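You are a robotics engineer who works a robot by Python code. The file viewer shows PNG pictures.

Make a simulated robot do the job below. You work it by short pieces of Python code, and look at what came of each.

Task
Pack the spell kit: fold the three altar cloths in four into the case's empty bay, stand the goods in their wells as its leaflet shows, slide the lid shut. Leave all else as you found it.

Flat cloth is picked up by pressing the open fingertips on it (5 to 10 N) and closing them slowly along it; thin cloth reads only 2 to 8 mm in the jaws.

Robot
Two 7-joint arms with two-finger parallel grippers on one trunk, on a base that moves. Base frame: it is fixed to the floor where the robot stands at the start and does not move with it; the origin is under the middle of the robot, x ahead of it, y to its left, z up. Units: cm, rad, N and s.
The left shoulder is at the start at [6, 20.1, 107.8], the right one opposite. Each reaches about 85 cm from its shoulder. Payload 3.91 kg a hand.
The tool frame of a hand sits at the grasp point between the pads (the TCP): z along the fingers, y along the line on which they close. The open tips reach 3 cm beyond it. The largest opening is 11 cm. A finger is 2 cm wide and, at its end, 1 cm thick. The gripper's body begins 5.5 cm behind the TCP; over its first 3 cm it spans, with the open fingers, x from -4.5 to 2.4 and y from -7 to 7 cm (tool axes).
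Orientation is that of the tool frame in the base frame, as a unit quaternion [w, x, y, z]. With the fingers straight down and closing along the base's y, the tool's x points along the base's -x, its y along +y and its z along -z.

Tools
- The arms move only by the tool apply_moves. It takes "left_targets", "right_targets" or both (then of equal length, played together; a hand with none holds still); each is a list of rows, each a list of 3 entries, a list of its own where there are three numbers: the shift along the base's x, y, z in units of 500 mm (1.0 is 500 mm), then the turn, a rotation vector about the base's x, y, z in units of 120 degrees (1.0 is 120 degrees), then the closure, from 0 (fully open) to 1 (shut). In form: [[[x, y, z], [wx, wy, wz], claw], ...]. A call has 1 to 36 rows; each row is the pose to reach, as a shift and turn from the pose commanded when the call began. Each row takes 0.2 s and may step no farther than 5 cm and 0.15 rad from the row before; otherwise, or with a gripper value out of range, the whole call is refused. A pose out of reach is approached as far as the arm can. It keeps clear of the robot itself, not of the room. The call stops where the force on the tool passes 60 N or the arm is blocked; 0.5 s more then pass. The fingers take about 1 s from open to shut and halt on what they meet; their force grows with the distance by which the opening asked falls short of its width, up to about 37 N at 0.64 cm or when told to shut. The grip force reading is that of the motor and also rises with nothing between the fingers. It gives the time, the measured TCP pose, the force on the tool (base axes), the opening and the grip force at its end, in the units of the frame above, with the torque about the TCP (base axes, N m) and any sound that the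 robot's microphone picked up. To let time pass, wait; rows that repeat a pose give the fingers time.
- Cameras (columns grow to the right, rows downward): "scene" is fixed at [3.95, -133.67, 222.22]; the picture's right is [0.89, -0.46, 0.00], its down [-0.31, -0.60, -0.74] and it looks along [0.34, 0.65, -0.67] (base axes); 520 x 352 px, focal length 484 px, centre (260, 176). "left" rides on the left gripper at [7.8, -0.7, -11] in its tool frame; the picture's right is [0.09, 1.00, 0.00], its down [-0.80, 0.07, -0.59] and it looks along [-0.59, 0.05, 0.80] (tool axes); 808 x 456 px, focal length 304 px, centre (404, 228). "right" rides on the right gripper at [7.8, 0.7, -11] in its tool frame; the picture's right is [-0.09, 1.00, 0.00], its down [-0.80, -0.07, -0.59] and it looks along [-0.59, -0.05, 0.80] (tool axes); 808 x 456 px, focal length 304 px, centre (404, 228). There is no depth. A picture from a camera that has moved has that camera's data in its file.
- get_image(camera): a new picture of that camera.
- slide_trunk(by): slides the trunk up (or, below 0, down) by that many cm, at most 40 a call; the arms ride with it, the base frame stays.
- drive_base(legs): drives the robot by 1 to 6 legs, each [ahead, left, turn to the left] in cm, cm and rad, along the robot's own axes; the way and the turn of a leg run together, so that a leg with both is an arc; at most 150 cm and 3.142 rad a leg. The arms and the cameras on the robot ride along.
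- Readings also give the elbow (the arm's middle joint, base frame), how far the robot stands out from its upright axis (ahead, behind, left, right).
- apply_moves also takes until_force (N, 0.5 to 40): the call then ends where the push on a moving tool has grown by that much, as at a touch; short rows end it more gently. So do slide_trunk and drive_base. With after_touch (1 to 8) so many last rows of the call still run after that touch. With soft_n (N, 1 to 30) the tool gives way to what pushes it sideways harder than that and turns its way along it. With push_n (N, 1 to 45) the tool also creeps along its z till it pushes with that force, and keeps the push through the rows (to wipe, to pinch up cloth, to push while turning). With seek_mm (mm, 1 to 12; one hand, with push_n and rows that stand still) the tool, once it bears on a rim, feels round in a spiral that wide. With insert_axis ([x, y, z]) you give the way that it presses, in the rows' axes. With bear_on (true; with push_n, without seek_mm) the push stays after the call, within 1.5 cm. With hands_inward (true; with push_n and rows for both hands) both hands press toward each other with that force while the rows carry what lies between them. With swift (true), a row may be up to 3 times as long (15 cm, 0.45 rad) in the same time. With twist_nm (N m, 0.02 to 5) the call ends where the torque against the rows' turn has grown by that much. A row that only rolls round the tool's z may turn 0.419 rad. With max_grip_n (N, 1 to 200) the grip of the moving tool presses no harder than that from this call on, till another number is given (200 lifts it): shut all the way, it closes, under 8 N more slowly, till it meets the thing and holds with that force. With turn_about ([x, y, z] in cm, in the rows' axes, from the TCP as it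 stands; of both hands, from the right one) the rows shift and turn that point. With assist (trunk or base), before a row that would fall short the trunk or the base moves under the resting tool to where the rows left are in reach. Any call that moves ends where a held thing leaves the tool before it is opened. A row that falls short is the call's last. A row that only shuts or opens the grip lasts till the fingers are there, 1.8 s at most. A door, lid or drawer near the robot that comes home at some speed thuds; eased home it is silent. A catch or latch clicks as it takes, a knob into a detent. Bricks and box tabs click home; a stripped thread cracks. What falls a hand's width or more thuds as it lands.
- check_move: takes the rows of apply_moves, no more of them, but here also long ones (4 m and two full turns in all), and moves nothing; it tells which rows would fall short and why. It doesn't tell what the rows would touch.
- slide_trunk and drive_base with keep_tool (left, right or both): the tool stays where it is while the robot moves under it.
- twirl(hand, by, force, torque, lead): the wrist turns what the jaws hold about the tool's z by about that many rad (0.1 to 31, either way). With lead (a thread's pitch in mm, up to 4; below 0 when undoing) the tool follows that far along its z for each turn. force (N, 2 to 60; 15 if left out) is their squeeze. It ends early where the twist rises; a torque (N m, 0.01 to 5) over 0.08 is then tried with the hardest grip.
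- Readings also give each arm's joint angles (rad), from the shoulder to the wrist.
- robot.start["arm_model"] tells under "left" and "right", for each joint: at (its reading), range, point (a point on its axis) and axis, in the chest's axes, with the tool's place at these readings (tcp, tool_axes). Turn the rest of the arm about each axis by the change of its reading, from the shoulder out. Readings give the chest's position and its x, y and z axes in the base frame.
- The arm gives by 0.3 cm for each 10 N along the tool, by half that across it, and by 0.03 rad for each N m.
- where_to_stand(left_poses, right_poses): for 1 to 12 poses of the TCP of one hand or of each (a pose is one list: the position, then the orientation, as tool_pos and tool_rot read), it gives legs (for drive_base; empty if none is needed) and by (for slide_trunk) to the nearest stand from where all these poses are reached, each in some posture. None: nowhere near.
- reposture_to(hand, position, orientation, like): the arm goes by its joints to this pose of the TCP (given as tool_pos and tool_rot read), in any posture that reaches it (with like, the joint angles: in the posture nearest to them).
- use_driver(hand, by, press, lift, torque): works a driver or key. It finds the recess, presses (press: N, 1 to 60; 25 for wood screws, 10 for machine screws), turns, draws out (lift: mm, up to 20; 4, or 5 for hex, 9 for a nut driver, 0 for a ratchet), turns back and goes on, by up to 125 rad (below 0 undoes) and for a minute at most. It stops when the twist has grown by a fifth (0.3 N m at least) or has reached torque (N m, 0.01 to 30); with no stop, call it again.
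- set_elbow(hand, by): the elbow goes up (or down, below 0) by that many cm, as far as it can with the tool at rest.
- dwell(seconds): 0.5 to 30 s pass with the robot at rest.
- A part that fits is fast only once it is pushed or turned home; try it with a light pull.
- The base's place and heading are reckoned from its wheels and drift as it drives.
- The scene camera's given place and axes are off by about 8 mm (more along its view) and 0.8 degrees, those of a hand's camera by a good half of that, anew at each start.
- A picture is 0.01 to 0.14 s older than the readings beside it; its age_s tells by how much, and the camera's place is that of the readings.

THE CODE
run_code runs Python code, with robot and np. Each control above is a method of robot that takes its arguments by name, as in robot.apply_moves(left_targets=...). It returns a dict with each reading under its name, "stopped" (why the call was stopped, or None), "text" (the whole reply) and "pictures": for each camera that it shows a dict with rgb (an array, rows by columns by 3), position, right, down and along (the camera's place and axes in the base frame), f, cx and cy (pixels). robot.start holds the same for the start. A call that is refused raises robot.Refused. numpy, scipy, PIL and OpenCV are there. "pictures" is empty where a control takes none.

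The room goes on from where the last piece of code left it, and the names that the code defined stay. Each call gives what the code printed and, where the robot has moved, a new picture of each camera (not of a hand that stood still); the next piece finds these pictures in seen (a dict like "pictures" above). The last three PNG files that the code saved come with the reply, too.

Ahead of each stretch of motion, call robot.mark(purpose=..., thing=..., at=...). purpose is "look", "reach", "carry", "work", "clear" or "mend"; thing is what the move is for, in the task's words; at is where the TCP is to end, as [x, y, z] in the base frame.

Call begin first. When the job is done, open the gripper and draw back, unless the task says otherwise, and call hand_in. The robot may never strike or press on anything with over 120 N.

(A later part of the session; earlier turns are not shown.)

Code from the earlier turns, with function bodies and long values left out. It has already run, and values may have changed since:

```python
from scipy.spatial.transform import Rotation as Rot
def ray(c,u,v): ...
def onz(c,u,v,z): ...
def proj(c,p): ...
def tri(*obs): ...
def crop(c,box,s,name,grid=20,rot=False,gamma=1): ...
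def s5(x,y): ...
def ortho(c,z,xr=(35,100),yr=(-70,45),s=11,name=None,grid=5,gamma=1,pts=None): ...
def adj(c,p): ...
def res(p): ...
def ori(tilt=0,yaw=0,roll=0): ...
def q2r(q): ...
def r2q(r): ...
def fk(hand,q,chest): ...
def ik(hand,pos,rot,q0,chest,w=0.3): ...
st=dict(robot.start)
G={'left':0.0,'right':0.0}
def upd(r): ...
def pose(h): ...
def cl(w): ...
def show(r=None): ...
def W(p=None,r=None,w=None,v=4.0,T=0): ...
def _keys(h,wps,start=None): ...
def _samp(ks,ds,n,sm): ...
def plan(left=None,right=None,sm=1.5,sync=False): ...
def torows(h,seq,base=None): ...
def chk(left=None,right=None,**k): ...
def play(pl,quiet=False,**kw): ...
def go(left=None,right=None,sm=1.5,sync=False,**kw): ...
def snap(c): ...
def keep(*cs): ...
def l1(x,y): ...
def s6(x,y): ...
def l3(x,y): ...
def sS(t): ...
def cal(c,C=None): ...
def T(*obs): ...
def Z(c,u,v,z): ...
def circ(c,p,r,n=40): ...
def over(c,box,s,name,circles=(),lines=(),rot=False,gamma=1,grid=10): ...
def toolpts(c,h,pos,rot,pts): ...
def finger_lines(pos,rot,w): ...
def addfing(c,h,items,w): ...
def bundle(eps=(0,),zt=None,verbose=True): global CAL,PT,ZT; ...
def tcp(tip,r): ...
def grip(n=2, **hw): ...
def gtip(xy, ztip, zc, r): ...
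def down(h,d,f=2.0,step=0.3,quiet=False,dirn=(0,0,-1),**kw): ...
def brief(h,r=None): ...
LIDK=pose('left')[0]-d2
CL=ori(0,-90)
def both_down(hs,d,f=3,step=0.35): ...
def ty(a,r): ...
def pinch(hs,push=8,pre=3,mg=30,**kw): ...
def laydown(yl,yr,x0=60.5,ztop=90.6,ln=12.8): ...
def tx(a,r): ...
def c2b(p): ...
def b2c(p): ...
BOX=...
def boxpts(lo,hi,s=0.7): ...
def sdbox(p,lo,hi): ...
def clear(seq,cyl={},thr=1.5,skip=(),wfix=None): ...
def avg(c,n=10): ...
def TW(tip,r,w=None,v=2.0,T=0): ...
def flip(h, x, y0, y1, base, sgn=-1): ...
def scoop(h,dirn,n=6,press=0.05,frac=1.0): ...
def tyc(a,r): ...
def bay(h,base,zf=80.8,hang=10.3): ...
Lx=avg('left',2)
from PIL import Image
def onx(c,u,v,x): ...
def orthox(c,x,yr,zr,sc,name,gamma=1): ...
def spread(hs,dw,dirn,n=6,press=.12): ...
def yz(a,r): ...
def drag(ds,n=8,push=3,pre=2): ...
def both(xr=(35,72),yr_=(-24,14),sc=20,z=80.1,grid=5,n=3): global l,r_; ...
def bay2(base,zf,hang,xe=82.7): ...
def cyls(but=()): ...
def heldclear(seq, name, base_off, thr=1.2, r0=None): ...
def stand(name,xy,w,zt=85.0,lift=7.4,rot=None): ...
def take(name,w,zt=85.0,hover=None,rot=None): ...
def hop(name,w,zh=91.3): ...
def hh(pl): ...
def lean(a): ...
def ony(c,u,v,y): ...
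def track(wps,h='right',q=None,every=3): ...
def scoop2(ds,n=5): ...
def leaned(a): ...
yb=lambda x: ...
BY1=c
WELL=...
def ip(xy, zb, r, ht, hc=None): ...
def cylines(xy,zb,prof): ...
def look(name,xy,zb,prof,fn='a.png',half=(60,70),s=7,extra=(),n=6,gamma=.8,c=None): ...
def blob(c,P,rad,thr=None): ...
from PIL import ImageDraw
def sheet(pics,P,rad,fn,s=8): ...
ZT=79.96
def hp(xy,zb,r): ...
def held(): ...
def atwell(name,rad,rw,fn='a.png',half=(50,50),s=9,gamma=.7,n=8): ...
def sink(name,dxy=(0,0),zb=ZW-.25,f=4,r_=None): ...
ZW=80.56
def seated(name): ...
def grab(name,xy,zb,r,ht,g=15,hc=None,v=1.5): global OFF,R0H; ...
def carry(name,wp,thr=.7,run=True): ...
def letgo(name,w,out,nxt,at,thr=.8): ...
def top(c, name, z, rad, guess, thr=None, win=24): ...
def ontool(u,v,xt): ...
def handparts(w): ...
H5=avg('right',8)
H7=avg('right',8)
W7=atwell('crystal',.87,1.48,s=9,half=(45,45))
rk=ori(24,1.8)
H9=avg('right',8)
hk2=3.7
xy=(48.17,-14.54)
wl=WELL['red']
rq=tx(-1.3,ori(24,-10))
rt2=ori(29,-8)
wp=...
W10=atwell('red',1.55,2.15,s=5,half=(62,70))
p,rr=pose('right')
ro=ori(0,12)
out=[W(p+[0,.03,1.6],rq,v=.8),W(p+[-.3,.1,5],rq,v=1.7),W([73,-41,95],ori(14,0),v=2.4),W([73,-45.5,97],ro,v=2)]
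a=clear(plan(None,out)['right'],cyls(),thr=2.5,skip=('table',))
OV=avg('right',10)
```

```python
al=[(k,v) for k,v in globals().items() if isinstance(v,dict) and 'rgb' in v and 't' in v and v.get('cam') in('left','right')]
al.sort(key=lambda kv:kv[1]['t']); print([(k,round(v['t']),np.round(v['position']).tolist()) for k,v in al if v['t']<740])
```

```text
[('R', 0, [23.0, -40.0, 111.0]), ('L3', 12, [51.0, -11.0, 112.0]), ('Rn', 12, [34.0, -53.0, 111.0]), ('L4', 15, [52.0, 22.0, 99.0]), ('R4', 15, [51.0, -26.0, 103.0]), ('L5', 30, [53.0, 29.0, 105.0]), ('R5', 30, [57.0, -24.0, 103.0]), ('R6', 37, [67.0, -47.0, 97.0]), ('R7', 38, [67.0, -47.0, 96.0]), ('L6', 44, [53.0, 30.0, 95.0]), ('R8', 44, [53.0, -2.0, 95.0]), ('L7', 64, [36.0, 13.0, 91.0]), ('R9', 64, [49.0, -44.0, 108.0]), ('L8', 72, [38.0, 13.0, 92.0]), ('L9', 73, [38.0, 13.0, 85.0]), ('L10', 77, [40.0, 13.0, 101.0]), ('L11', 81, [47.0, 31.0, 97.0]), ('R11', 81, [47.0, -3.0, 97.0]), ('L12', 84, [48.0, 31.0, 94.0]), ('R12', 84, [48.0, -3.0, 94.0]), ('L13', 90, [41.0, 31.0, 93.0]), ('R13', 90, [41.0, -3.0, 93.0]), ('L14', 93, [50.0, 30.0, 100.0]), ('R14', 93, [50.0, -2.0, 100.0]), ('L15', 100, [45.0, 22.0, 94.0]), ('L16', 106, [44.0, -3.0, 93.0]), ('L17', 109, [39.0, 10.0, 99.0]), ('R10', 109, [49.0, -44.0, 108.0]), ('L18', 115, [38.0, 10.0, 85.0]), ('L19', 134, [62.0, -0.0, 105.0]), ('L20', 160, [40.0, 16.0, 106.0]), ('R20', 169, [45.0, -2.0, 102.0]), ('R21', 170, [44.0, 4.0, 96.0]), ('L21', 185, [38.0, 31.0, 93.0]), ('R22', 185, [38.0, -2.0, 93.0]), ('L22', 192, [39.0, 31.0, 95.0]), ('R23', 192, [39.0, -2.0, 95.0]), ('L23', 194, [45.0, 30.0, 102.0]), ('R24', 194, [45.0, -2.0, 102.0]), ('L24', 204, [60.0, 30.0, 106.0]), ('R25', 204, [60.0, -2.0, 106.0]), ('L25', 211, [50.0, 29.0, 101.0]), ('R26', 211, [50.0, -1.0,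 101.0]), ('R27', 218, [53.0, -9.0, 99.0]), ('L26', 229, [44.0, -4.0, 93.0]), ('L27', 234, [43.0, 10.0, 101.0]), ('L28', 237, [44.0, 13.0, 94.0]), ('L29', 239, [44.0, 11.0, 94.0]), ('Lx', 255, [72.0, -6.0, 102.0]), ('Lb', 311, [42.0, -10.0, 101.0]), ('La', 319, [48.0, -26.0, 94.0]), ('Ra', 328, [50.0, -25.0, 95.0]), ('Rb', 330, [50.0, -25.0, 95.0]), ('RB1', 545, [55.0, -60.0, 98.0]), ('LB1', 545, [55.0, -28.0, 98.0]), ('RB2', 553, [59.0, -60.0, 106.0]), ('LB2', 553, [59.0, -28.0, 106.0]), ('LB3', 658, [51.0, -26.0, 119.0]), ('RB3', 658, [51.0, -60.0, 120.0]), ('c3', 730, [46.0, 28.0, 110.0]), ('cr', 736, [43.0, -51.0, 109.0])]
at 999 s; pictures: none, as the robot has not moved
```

```python
def two(pics,z,xr,yr,s,name,gamma=.8):
    ims=[Image.fromarray(ortho(cal(p_),z,xr,yr,s,grid=0,gamma=gamma)) for p_ in pics]
    out=Image.new('RGB',(sum(i.width for i in ims),ims[0].height))
    x0=0
    for p_,im in zip(pics,ims):
        d=ImageDraw.Draw(im)
        for x in np.arange(np.ceil(xr[0]),xr[1]):
            r_=(xr[1]-x)*s; d.text((0,r_-5),'%g'%x,fill=(0,255,255))
            for y in np.arange(np.ceil(yr[0]),yr[1]):
                c_=(yr[1]-y)*s; d.line([c_-3,r_,c_+3,r_],fill=(0,255,255)); d.line([c_,r_-3,c_,r_+3],fill=(0,255,255))
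        for y in np.arange(np.ceil(yr[0]),yr[1]): d.text(((yr[1]-y)*s-6,0),'%g'%y,fill=(0,255,255))
        d.text((20,im.height-12),str(np.round(cal(p_)['position'],1)),fill=(255,255,0))
        out.paste(im,(x0,0)); x0+=im.width
    out.save(name)
two([OV,W7,W10,H9],87.25,(69.5,76.5),(-42,-38),80,'a.png')
two([Lx,BY1,H7,H5],87.25,(68.5,75.5),(-8.5,-4.5),80,'b.png')
crop(W7,(170,0,370,250),4.5,'c.png',grid=20)
```

```text
at 999 s; pictures: a.png, b.png, c.png
```

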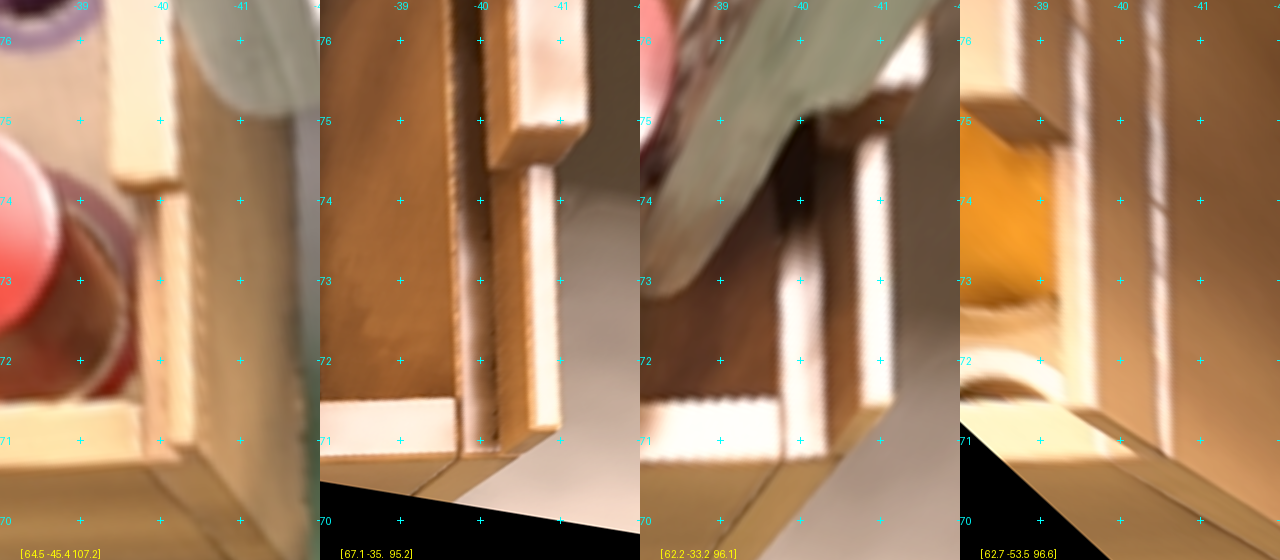

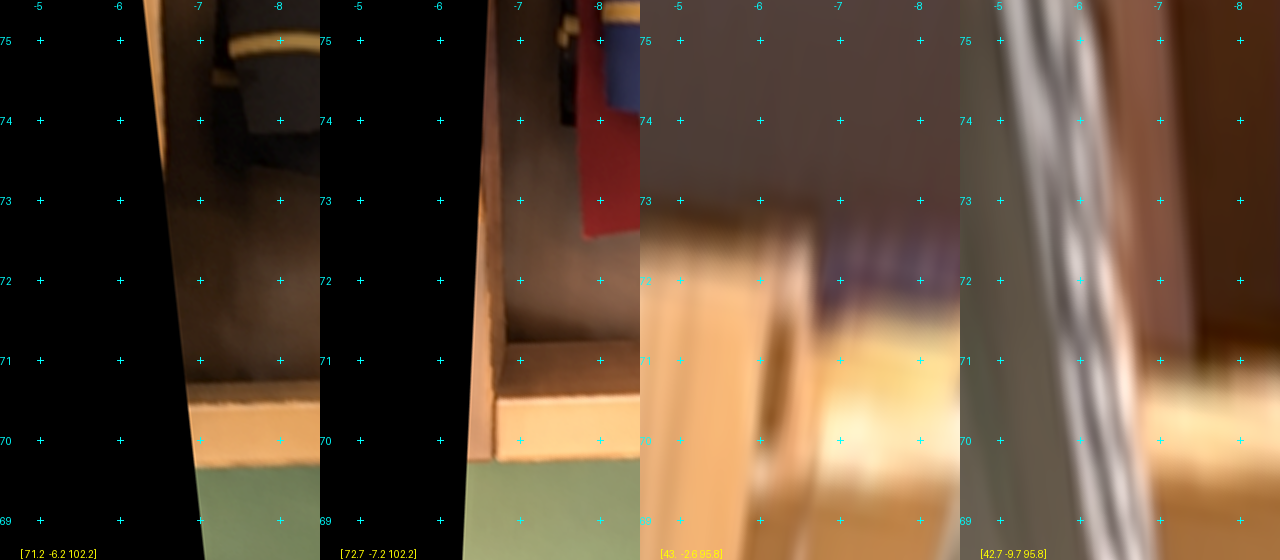

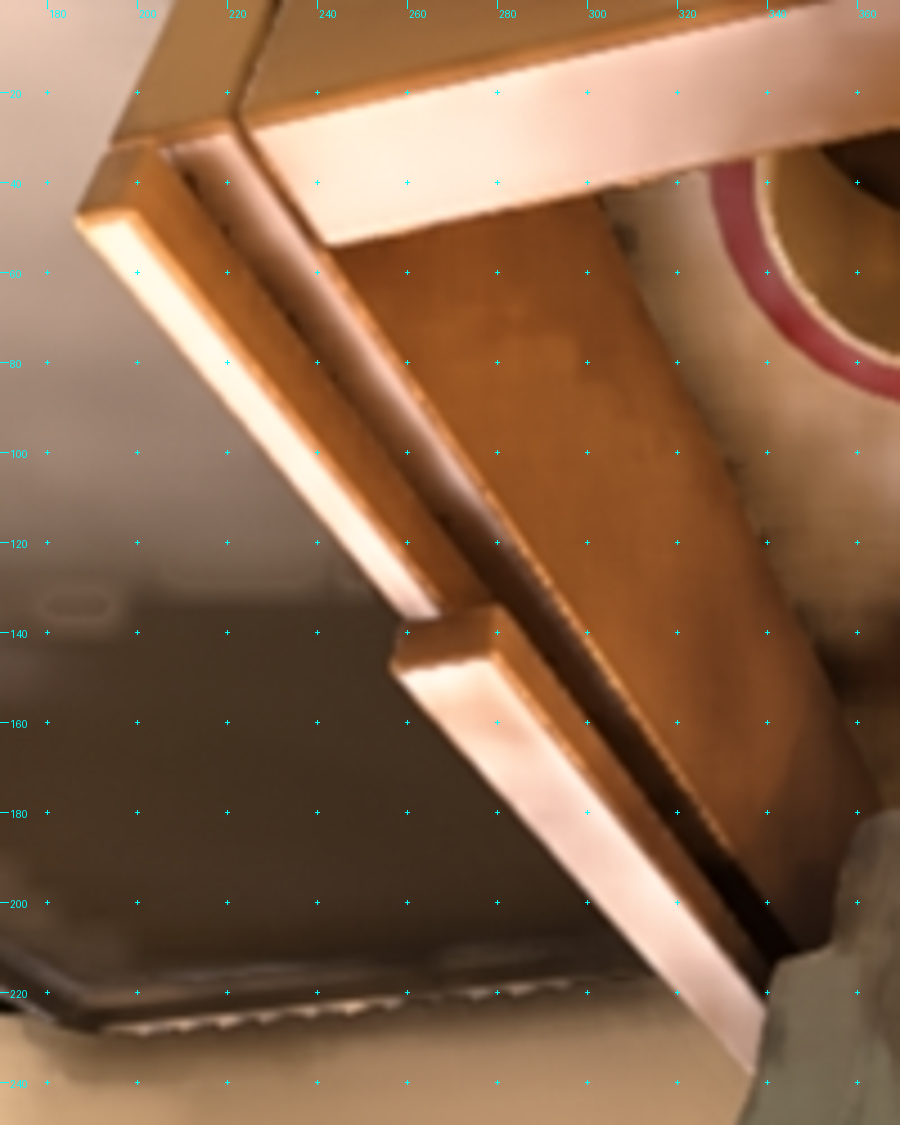

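```python
print(LIDK)
rl=ori(24,-6); K=np.array([77.0,19.5])
hov=gtip(K,85.6,86.2,rl)
wp=[W([62,20,94],yz(35,ty(12,CL)),3.9,v=3.5),W(hov+[-3,0,1.5],rl,v=3),W(hov,rl,v=1.6)]
pl=plan(wp,None); print(clear(pl['left'],{},thr=4,skip=('table',)))
fin=[W(gtip(K,81,81.7,rl),rl),W(gtip(K+[-2,0],85,85.7,rl),rl),W(gtip((62,10),90.5,91.2,rl),rl),W(gtip((61,-23.5),90.5,91.2,rl),rl),W(gtip((63,-23.4),88.4,89.1,rl),rl),W(gtip((78.7,-23),88.4,89.1,rl),rl)]
chk(wp+fin,None); print(clear(plan(wp+fin,None)['left'],{},thr=4,skip=('table',))); track(wp+fin,'left',every=5)
```

```text
[76.98583067 19.45339341 -0.09      ]
{('wrist', 'shelf'): (3.7, 9)}
35 rows: every row is in reach
{('wrist', 'shelf'): (2.76, 34), ('fing', 'front'): (0.95, 31), ('fing', 'div'): (3.42, 34)}
0 [48.1 19.9 98.6] [ 0.06  0.2  -0.21  2.01 -0.4   0.87 -1.54] 0.0 elb [ 24.  19. 139.]
5 [62.7 20.  93.7] [-0.06  0.59 -0.34  1.68 -0.35  0.65 -0.88] 0.0 elb [ 36.  16. 135.]
10 [70.7 19.7 90.7] [ 0.05  0.76 -0.29  1.47 -0.03  0.51 -0.55] 0.0 elb [ 40.  17. 131.]
15 [75.5 19.6 85.4] [ 0.12  0.96 -0.26  1.29  0.07  0.43 -0.45] 0.0 elb [ 44.  17. 125.]
20 [61.9 10.2 92.9] [-0.33  0.59 -0.5   1.94  0.03  0.23 -0.23] 0.0 elb [ 35.  11. 137.]
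25 [60.5 -9.2 93.2] [-0.94  0.87 -0.68  1.87  0.16  0.29  0.19] 0.0 elb [ 32.  -5. 136.]
30 [ 64.9 -23.2  91.2] [-1.03  1.2  -0.67  1.41  0.24  0.52  0.4 ] 0.0 elb [ 33. -14. 129.]
34 [ 77.8 -22.9  91.1] [-0.72  1.42 -0.66  0.78  0.23  0.82  0.34] 0.0 elb [ 42. -11. 121.]
at 999 s; pictures: scene
```

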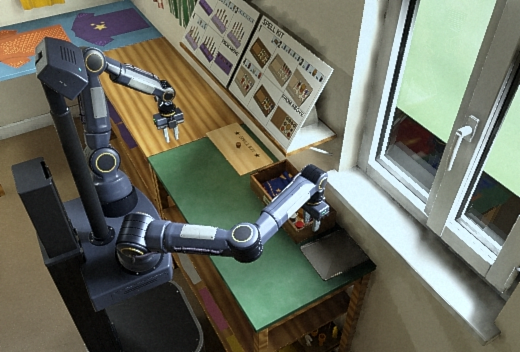

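```python
rl=ori(27,-6); hov=gtip(K,85.3,85.9,rl)
wp=[W([62,20,93.5],yz(35,ty(14,CL)),3.9,v=3.5),W(hov+[-3,0,1.3],rl,v=3),W(hov,rl,v=1.6)]
robot.mark(purpose='reach',thing='lid',at=list(gtip(K,81,81.7,rl)))
r=go(wp,None,quiet=True); brief('left')
HL=avg('left',12); ortho(cal(HL),80.4,(66,88),(0,39),28,'a.png',grid=2,gamma=1.3)
uv=proj(cal(HL),np.array([[77,19.5,81.3]]))[0].astype(int); over(HL,(uv[0]-45,uv[1]-45,uv[0]+45,uv[1]+45),10,'b.png',circles=[((77,19.5,80.4),1.15),((77,19.5,82.3),1.15)])
```

```text
left t 1003.1 [75.93 19.61 87.99] F [1.4, -1.9, -3.3] w 3.78 gf 0.0 | None
at 1003 s; pictures: scene, left, a.png, b.png
```

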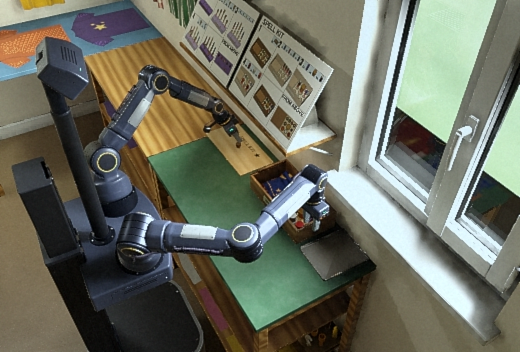

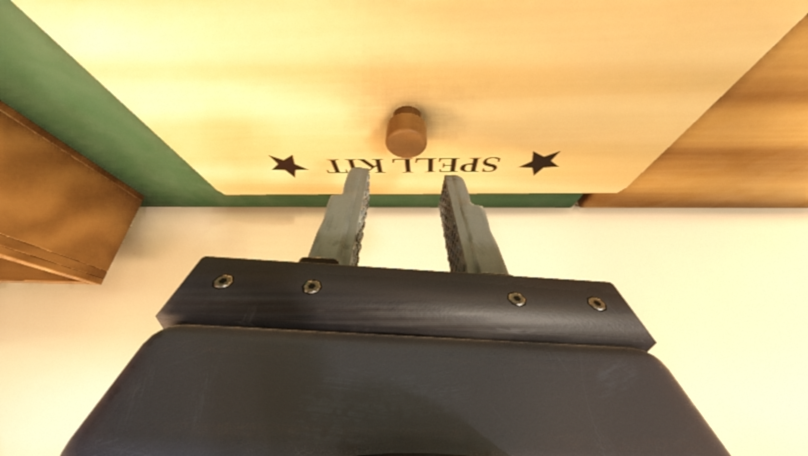

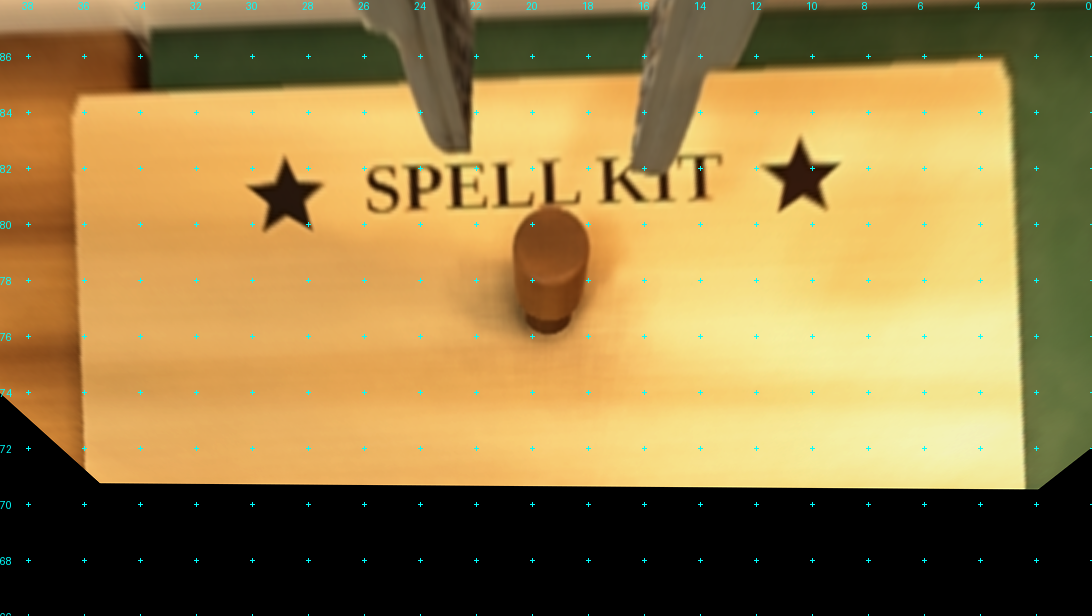

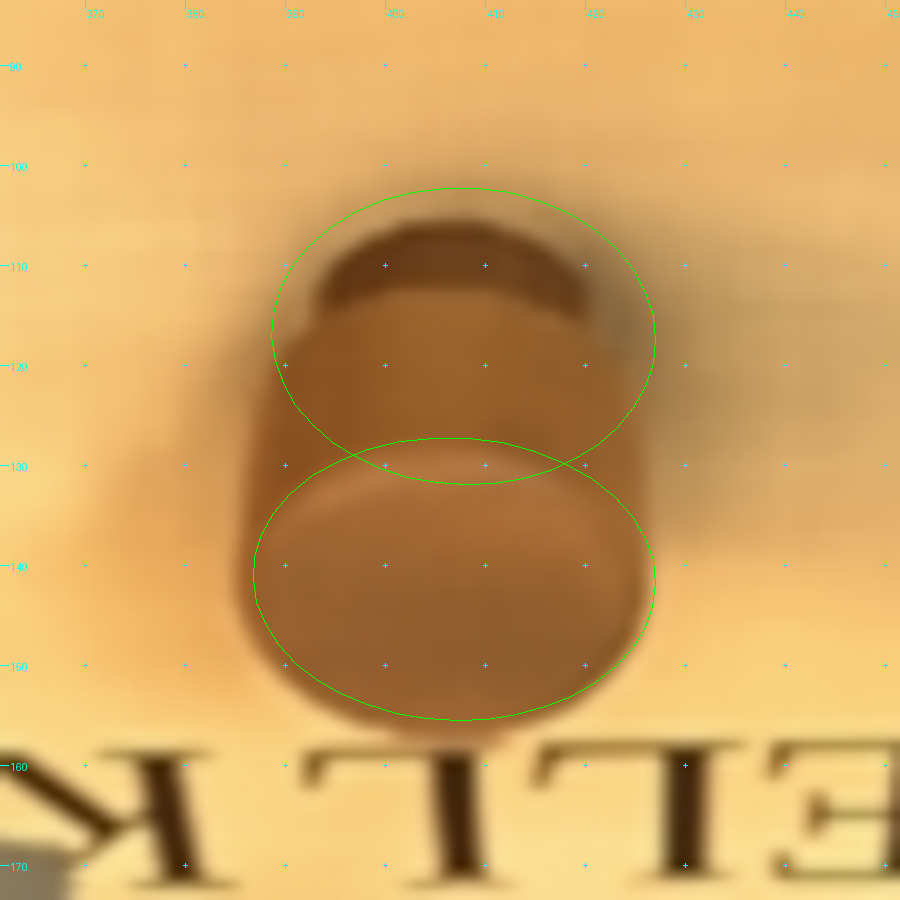

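```python
from scipy.ndimage import map_coordinates, gaussian_filter
def edge(c,z,A,B,half=.6,n=40,ch=None):
    # fit a straight edge near the segment A-B lying at height z; returns points
    cc=cal(c); g=c['rgb'].astype(float); g=g.sum(2) if ch is None else g@np.array(ch); A=np.array(A,float); B=np.array(B,float); t=(B-A)/np.linalg.norm(B-A); nn=np.array([-t[1],t[0]]); out=[]
    s_=np.linspace(-half,half,121)
    for f in np.linspace(0,1,n):
        P=A+(B-A)*f; pts=np.c_[P+s_[:,None]*nn,np.full(len(s_),z)]; uv=proj(cc,pts); v=map_coordinates(g,[uv[:,1],uv[:,0]],order=3); d=np.abs(np.gradient(v)); i=np.argmax(d); w=(d-d[i]*.5).clip(0)*(np.abs(np.arange(121)-i)<25)
        out.append(P+nn*(s_*w).sum()/w.sum())
    return np.array(out)
def line(P,ax):
    k=np.polyfit(P[:,1-ax],P[:,ax],1); e=P[:,ax]-np.polyval(k,P[:,1-ax]); m=np.abs(e)<2.5*e.std()+1e-6; k=np.polyfit(P[m,1-ax],P[m,ax],1); return k,e.std()
for z in (80.4,):
    kl,e1=line(edge(HL,z,(72,36),(83,36.4)),1); kr,e2=line(edge(HL,z,(72,2.45),(84,2.85)),1); kb,e3=line(np.vstack([edge(HL,z,(84.7,32),(84.95,25)),edge(HL,z,(85.5,12),(85.8,4.5))]),0)
    print(z,'left',np.polyval(kl,77).round(2),np.degrees(kl[0]).round(2),'right',np.polyval(kr,77).round(2),np.degrees(kr[0]).round(2),'back',np.polyval(kb,19.4).round(2),np.degrees(-kb[0]).round(2),e1,e2,e3,'width',np.polyval(kl,77)-np.polyval(kr,77))
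print(Z(HL,406.7,105.5,80.4),Z(HL,393,113.5,80.4),Z(HL,420.5,114.5,80.4))
crop(HL,(190,160,280,215),10,'a.png',grid=10); crop(HL,(570,160,660,215),10,'b.png',grid=10)
```

```text
80.4 left 36.2 2.11 right 2.63 2.08 back 85.24 2.26 0.0095472258433156 0.010641642540641628 0.017625859405720343 width 33.5686846825269
[76.08 19.44 80.4 ] [76.67 18.63 80.4 ] [76.73 20.25 80.4 ]
at 1003 s; pictures: a.png, b.png
```

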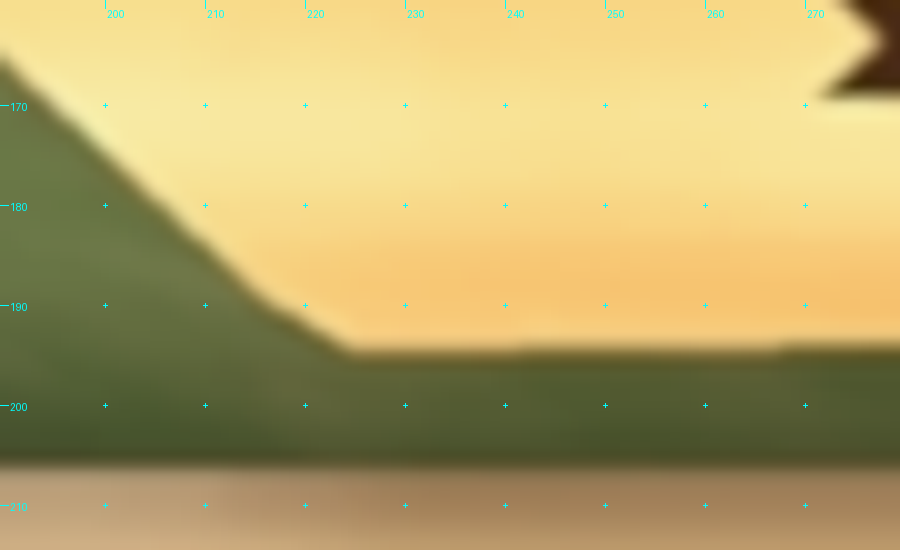

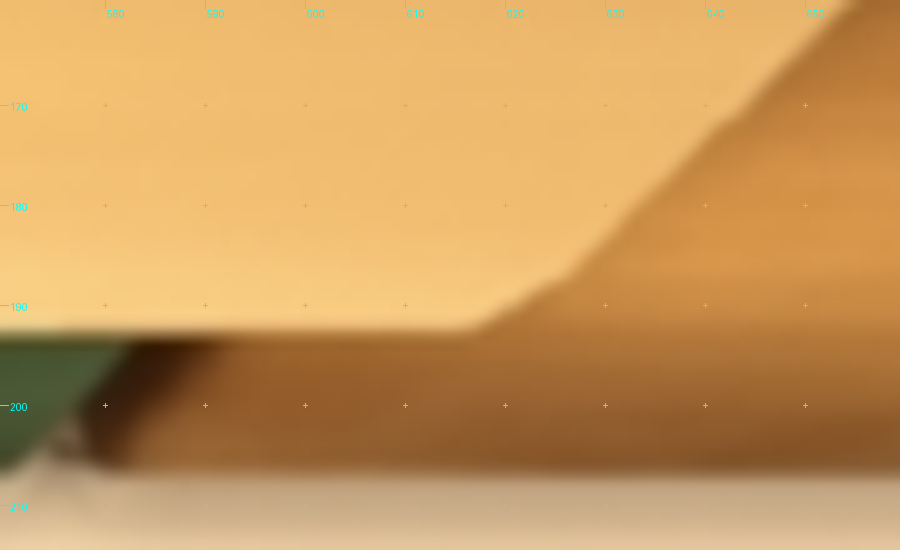

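```python
K=np.array([76.93,19.43]); PK=gtip(K,81.15,81.8,rl)
r=go([W(PK+[0,0,.6],rl,v=1.5)],None,quiet=True,sm=1.2); p,_=pose('left')
r=play({'left':[(p+(PK-p)*k/2,rl,G['left']) for k in (1,2)]},until_force=3,quiet=True); brief('left')
grip(n=1,left=0,max_grip_n=25,quiet=True); brief('left')
pK,rK=pose('left'); HL1=avg('left',8)
def lidfit(c,k,zt,yaw,show=True):
    # k: knob's xy, zt: height of the lid's top; fits the side edges and the leading edge as if level
    Rz=Rot.from_euler('z',yaw,degrees=True); f=lambda a,b:(Rz.apply([a,b,0])[:2]+k)
    kl,e1=line(edge(c,zt,f(-2,16.8),f(6.5,16.8)),1); kr,e2=line(edge(c,zt,f(-2,-16.8),f(6.5,-16.8)),1); kb,e3=line(np.vstack([edge(c,zt,f(8.3,13),f(8.3,6)),edge(c,zt,f(8.3,-7),f(8.3,-15))]),0)
    a,b=np.polyval(kl,k[0]),np.polyval(kr,k[0])
    print('left %.2f (%.2f deg) right %.2f (%.2f deg) mid %.2f width %.2f back %.2f (%.2f deg)'%(a,np.degrees(kl[0]),b,np.degrees(kr[0]),(a+b)/2,a-b,np.polyval(kb,k[1]),-np.degrees(kb[0])),np.round([e1,e2,e3],3))
lidfit(HL1,K,80.4,2.1)
```

```text
left t 1005.1 [75.88 19.5  83.86] F [0.1, 0.2, -0.2] w 3.78 gf 0.2 | None
left t 1006.4 [75.86 19.56 83.88] F [1.0, 1.1, 1.7] w 2.33 gf 21.8 | None
left 36.14 (2.05 deg) right 2.67 (2.15 deg) mid 19.41 width 33.47 back 85.18 (2.28 deg) [0.012 0.012 0.025]
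at 1006 s; pictures: scene, left
```

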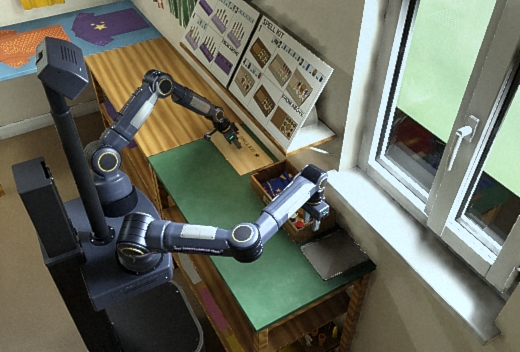

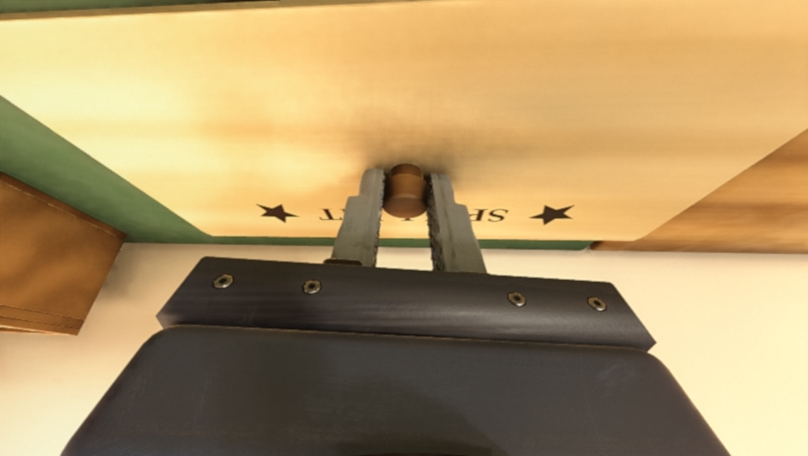

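```python
RL0=Rot.from_euler('z',2.12,degrees=True); KO=np.array([76.9,19.41,80.3])
LOFF=RL0.inv().apply(pK-KO); LROT=RL0.inv()*rK
CY=1.82; CF2=np.array([70.275,-23.21])
def LP(k,zt,yaw=CY,pitch=0,roll=0,v=2,T=0):
    Rl=Rot.from_euler('ZYX',[yaw,-pitch,roll],degrees=True); return W(np.r_[k[0],k[1],zt]+Rl.apply(LOFF),Rl*LROT,v=v,T=T)
def ck(cx,cy=0): return CF2+Rot.from_euler('z',CY,degrees=True).apply([cx,cy,0])[:2]
def lidpose():
    p,r=pose('left'); Rl=r*LROT.inv(); return p-Rl.apply(LOFF),Rl
wp=[LP((76.9,19.41),81.8,2.12,v=1),LP((74,18.5),84.5,2.1,v=2),LP((66,13),88.5,2,v=2.8),LP((62,0),89.7,v=3.2),LP((62,-17),89.7,v=3.4),LP(ck(-7.2),89.2,v=2),LP(ck(-6.5),88.5,v=.7)]
pl=plan(wp,None); print(clear(pl['left'],{},thr=4,skip=('table',))); chk(wp,None)
pts=np.array([[a,b,c_] for a in np.linspace(-8.4,8.4,18) for b in np.linspace(-16.9,16.9,35) for c_ in(-.4,0)]); worst={}
for i,(p,r_,g) in enumerate(pl['left']):
    Rl=r_*LROT.inv(); q=b2c(p-Rl.apply(LOFF)+Rl.apply(pts))
    for bn,bb in BOX.items():
        if bn!='table':
            d=sdbox(q,*bb).min()
            if d<1.5 and d<worst.get(bn,(9,))[0]: worst[bn]=(round(float(d),2),i)
print(len(pl['left']),worst)
```

```text
{}
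23 rows: every row is in reach
23 {'front': (0.85, 22), 'leftw': (-0.2, 22), 'rightw0': (0.85, 22), 'rightg': (0.35, 22), 'rightw': (1.04, 22)}
at 1006 s; pictures: scene
```

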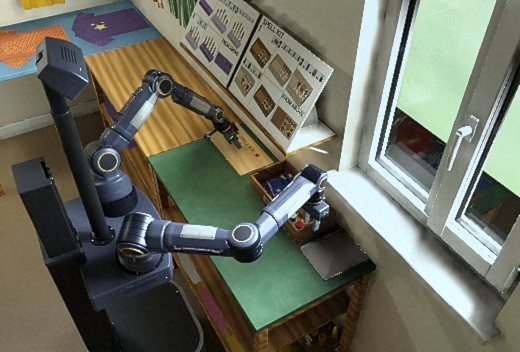

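```python
import inspect
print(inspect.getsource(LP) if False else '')
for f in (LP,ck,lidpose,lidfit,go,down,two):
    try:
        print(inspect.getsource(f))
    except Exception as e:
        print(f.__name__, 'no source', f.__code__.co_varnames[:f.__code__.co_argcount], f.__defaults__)
print(pose('left'),pose('right'))
print(LOFF,LROT if not hasattr(LROT,'as_rotvec') else LROT.as_rotvec())
print(wp)
```

```text
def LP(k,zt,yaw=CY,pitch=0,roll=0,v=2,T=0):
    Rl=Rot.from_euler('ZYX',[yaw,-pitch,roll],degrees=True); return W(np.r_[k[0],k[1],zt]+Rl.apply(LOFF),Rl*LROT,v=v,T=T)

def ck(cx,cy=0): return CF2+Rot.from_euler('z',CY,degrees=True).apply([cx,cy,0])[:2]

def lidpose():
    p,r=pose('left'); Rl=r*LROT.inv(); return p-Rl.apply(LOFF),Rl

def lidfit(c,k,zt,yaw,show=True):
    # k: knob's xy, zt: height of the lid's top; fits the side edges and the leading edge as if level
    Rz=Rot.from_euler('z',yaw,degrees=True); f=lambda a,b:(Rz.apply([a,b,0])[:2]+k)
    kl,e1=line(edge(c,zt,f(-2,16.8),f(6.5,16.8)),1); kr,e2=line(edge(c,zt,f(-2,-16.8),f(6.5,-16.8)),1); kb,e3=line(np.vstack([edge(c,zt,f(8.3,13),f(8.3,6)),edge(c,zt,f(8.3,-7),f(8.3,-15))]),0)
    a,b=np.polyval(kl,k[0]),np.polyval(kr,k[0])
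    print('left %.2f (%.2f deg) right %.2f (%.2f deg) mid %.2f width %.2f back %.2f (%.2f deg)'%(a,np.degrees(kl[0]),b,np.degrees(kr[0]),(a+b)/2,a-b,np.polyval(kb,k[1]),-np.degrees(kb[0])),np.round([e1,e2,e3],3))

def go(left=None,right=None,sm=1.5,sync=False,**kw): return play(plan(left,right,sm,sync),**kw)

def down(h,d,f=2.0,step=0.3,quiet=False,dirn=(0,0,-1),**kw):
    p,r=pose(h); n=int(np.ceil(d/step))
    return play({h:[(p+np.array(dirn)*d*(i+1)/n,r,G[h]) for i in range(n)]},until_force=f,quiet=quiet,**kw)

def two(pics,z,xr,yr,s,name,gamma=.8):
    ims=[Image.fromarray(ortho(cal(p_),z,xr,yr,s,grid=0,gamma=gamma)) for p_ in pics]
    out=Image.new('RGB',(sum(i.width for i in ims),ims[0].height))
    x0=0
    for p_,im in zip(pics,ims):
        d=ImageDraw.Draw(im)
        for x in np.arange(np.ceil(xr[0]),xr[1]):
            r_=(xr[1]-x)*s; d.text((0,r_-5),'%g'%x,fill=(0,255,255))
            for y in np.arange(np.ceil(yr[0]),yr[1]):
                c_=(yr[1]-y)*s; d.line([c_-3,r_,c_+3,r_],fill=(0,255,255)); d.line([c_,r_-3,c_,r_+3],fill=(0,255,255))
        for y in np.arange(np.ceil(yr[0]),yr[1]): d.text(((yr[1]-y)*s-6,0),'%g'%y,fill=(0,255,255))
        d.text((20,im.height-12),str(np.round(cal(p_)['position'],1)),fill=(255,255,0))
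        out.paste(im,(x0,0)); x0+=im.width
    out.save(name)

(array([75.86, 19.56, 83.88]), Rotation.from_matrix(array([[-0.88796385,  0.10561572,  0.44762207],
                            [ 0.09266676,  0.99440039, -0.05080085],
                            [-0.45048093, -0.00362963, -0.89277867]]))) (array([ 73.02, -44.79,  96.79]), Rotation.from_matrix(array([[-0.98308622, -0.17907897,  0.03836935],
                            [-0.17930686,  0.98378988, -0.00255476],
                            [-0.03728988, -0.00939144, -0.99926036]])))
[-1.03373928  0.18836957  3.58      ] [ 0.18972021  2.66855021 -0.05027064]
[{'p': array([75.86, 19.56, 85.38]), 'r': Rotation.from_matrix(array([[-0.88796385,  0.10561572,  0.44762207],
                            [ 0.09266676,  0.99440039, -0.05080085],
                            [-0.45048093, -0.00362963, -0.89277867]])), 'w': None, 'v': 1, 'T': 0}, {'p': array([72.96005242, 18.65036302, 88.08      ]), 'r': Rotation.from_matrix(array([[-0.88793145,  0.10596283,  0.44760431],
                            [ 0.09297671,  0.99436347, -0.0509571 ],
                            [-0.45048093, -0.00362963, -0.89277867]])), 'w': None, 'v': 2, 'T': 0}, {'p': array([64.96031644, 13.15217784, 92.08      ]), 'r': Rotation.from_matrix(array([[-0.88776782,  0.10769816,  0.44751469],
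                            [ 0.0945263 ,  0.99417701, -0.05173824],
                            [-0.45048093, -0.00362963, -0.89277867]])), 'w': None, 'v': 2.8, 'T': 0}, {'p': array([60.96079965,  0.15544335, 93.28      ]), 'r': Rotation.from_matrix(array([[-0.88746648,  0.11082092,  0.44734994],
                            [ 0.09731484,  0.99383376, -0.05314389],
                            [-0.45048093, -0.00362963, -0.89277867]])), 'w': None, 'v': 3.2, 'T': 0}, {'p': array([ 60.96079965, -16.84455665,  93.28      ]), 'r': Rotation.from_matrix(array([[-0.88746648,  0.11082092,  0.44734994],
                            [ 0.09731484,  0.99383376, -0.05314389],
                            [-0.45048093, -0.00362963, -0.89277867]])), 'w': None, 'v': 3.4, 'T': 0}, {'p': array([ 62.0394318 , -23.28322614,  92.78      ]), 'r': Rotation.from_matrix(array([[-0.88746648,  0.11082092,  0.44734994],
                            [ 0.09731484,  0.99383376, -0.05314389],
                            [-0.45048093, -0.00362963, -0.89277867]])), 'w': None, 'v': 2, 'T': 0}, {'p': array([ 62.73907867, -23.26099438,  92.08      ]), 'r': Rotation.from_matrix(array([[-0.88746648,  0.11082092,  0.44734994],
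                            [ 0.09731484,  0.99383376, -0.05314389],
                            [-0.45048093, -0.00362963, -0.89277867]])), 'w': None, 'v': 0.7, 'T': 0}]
at 1006 s; pictures: none, as the robot has not moved
```

```python
from PIL import Image
for cam in ('scene','left','right'):
    p=robot.get_image(camera=cam)['pictures'][cam]
    im=Image.fromarray(p['rgb'])
    if cam=='scene': im=im.resize((1040,704),Image.LANCZOS)
    im.save(f'/tmp/n_{cam}.png')
```

```text
at 1006 s; pictures: n_scene.png, n_left.png, n_right.png
```

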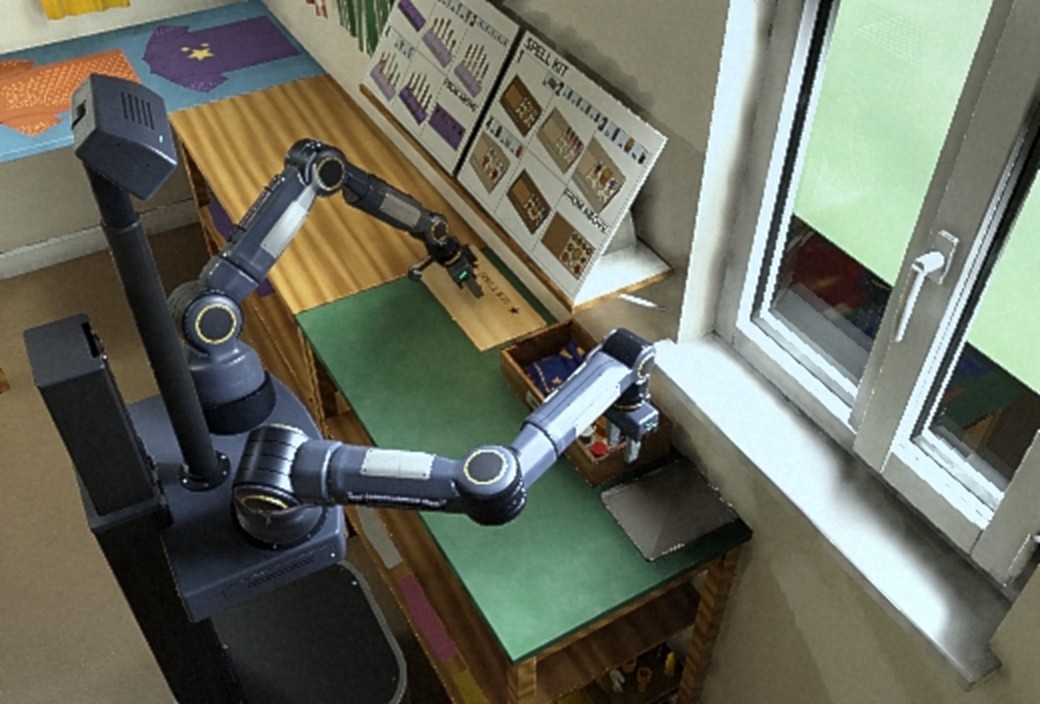

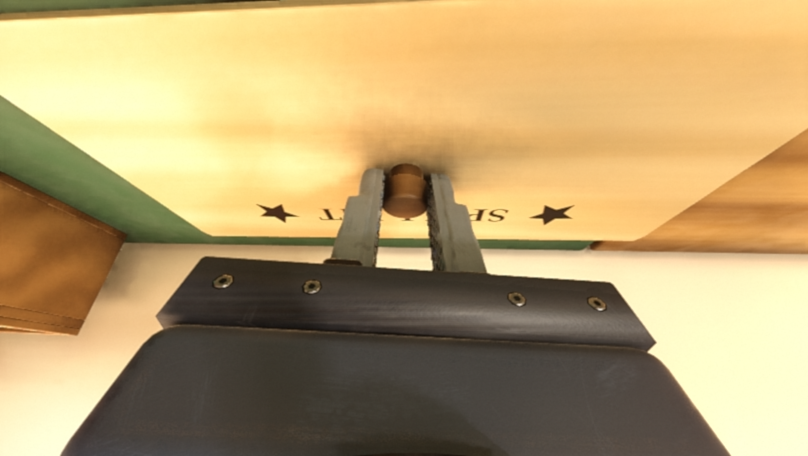

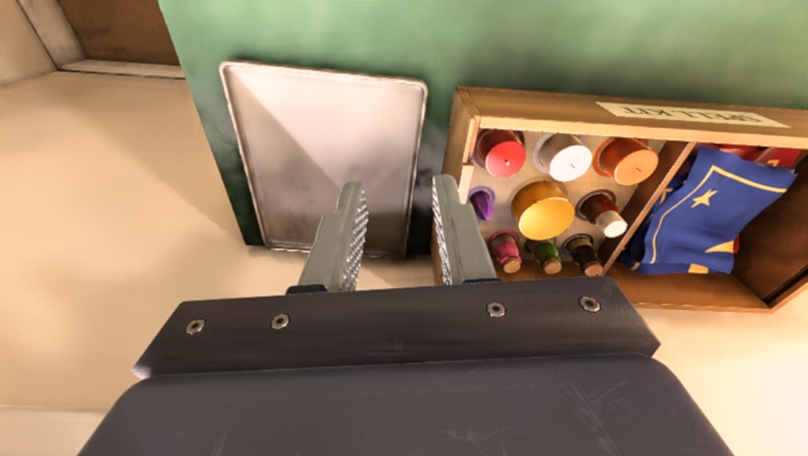

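```python
wp=[LP((76.9,19.41),81.8,2.12,v=1),LP((74,18.5),84.5,2.1,v=2),LP((66,13),88.5,2,v=2.8),LP((62,0),89.7,v=3.2),LP((62,-17),89.7,v=3.4),LP(ck(-7.2),89.3,v=2),LP(ck(-6.6),88.8,v=.7)]
robot.mark(purpose='carry',thing='lid',at=[float(x) for x in wp[-1]['p']])
r=go(wp,None)
print(lidpose()[0], lidpose()[1].as_euler('ZYX',degrees=True))
```

```text
t 1010.5 stopped: stopped in row 16 (left hand): the held thing left the tool; the commanded pose is now the measured one
  left [ 61.01 -10.48  93.22] z [ 0.45 -0.05 -0.89] y [0.11 0.99 0.  ] F [0.0, 0.0, -0.2] w 0.0 gf 6.7 q [-0.97  0.88 -0.69  1.87  0.16  0.23  0.22] elb [31.9, -5.5, 135.5]
  right [ 73.01 -44.89  96.76] z [ 0.04 -0.   -1.  ] y [-0.18  0.98 -0.01] F [-0.2, -0.5, -0.1] w 3.47 gf 0.0 q [ 0.63  1.21  1.38  1.    1.63 -1.68 -3.  ] elb [42.7, -54.4, 112.8]
  > left joints allow a turn about the tool's z of: [4.363, -3.665]
  > robot x, y, heading: [11.27, -13.14, 0.006]
  > chest position: [11.28, -12.9, 108.01]
  > stops so far: 1
  > stopped in row 16 (left hand): the held thing left the tool; the commanded pose is now the measured one
[ 62.04997101 -10.61695105  89.63946866] [ 1.61611584 -0.03129189  0.35432865]
at 1010 s; pictures: scene, left
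```

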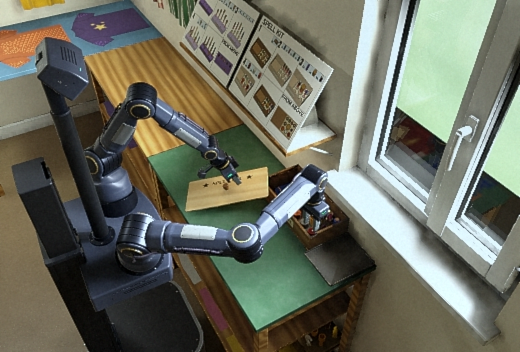

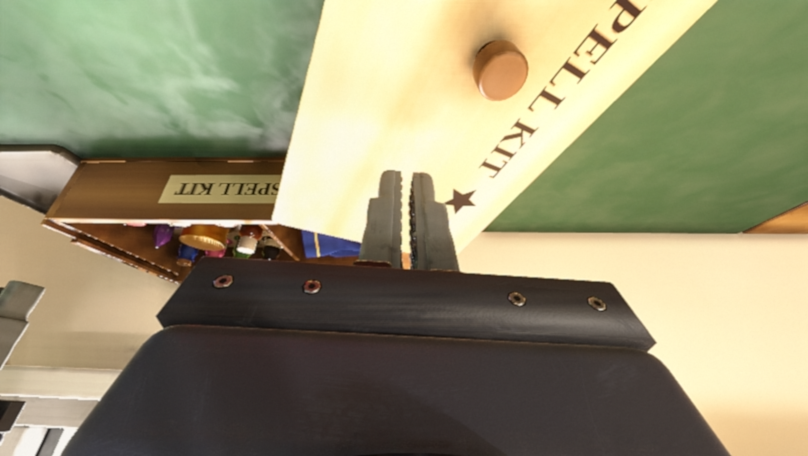

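```python
print(r['text'])
P={}
for cam in ('scene','left','right'):
    P[cam]=avg(cam,4)
    im=Image.fromarray(np.clip(P[cam]['rgb'],0,255).astype(np.uint8))
    if cam=='scene': im=im.crop((160,130,380,290)).resize((1320,960),Image.LANCZOS)
    else: im=im.resize((1616,912),Image.LANCZOS)
    im.save(f'/tmp/n_{cam}.png')
```

```text
time_s: 1010.5
left_tool_pos: [61.01, -10.48, 93.22]
left_tool_rot: [0.231, 0.056, 0.971, -0.012]
left_force: [0.0, 0.0, -0.2]
left_ft_torque: [0.0, -0.02, 0.0]
left_width: 0.0
left_finger_force: 6.7
left_joint angles: [-0.967, 0.885, -0.686, 1.873, 0.157, 0.234, 0.218]
left_elbow: [31.9, -5.5, 135.5]
right_tool_pos: [73.01, -44.89, 96.76]
right_tool_rot: [0.019, -0.09, 0.996, -0.003]
right_force: [-0.2, -0.5, -0.1]
right_ft_torque: [0.07, -0.01, 0.01]
right_width: 3.47
right_finger_force: 0.0
right_joint angles: [0.627, 1.213, 1.377, 1.005, 1.627, -1.684, -3.004]
right_elbow: [42.7, -54.4, 112.8]
left joints allow a turn about the tool's z of: [4.363, -3.665]
trunk travel left (down, up): [-52.4, 6.6]
robot x, y, heading: [11.27, -13.14, 0.006]
stands out: [66.0, 29.0, 30.0, 48.0]
chest position: [11.28, -12.9, 108.01]
chest axes: [[1.0, 0.0003, -0.0023], [-0.0003, 1.0, 0.0012], [0.0023, -0.0012, 1.0]]
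stops so far: 1
stopped in row 16 (left hand): the held thing left the tool; the commanded pose is now the measured one
at 1010 s; pictures: n_scene.png, n_left.png, n_right.png
```

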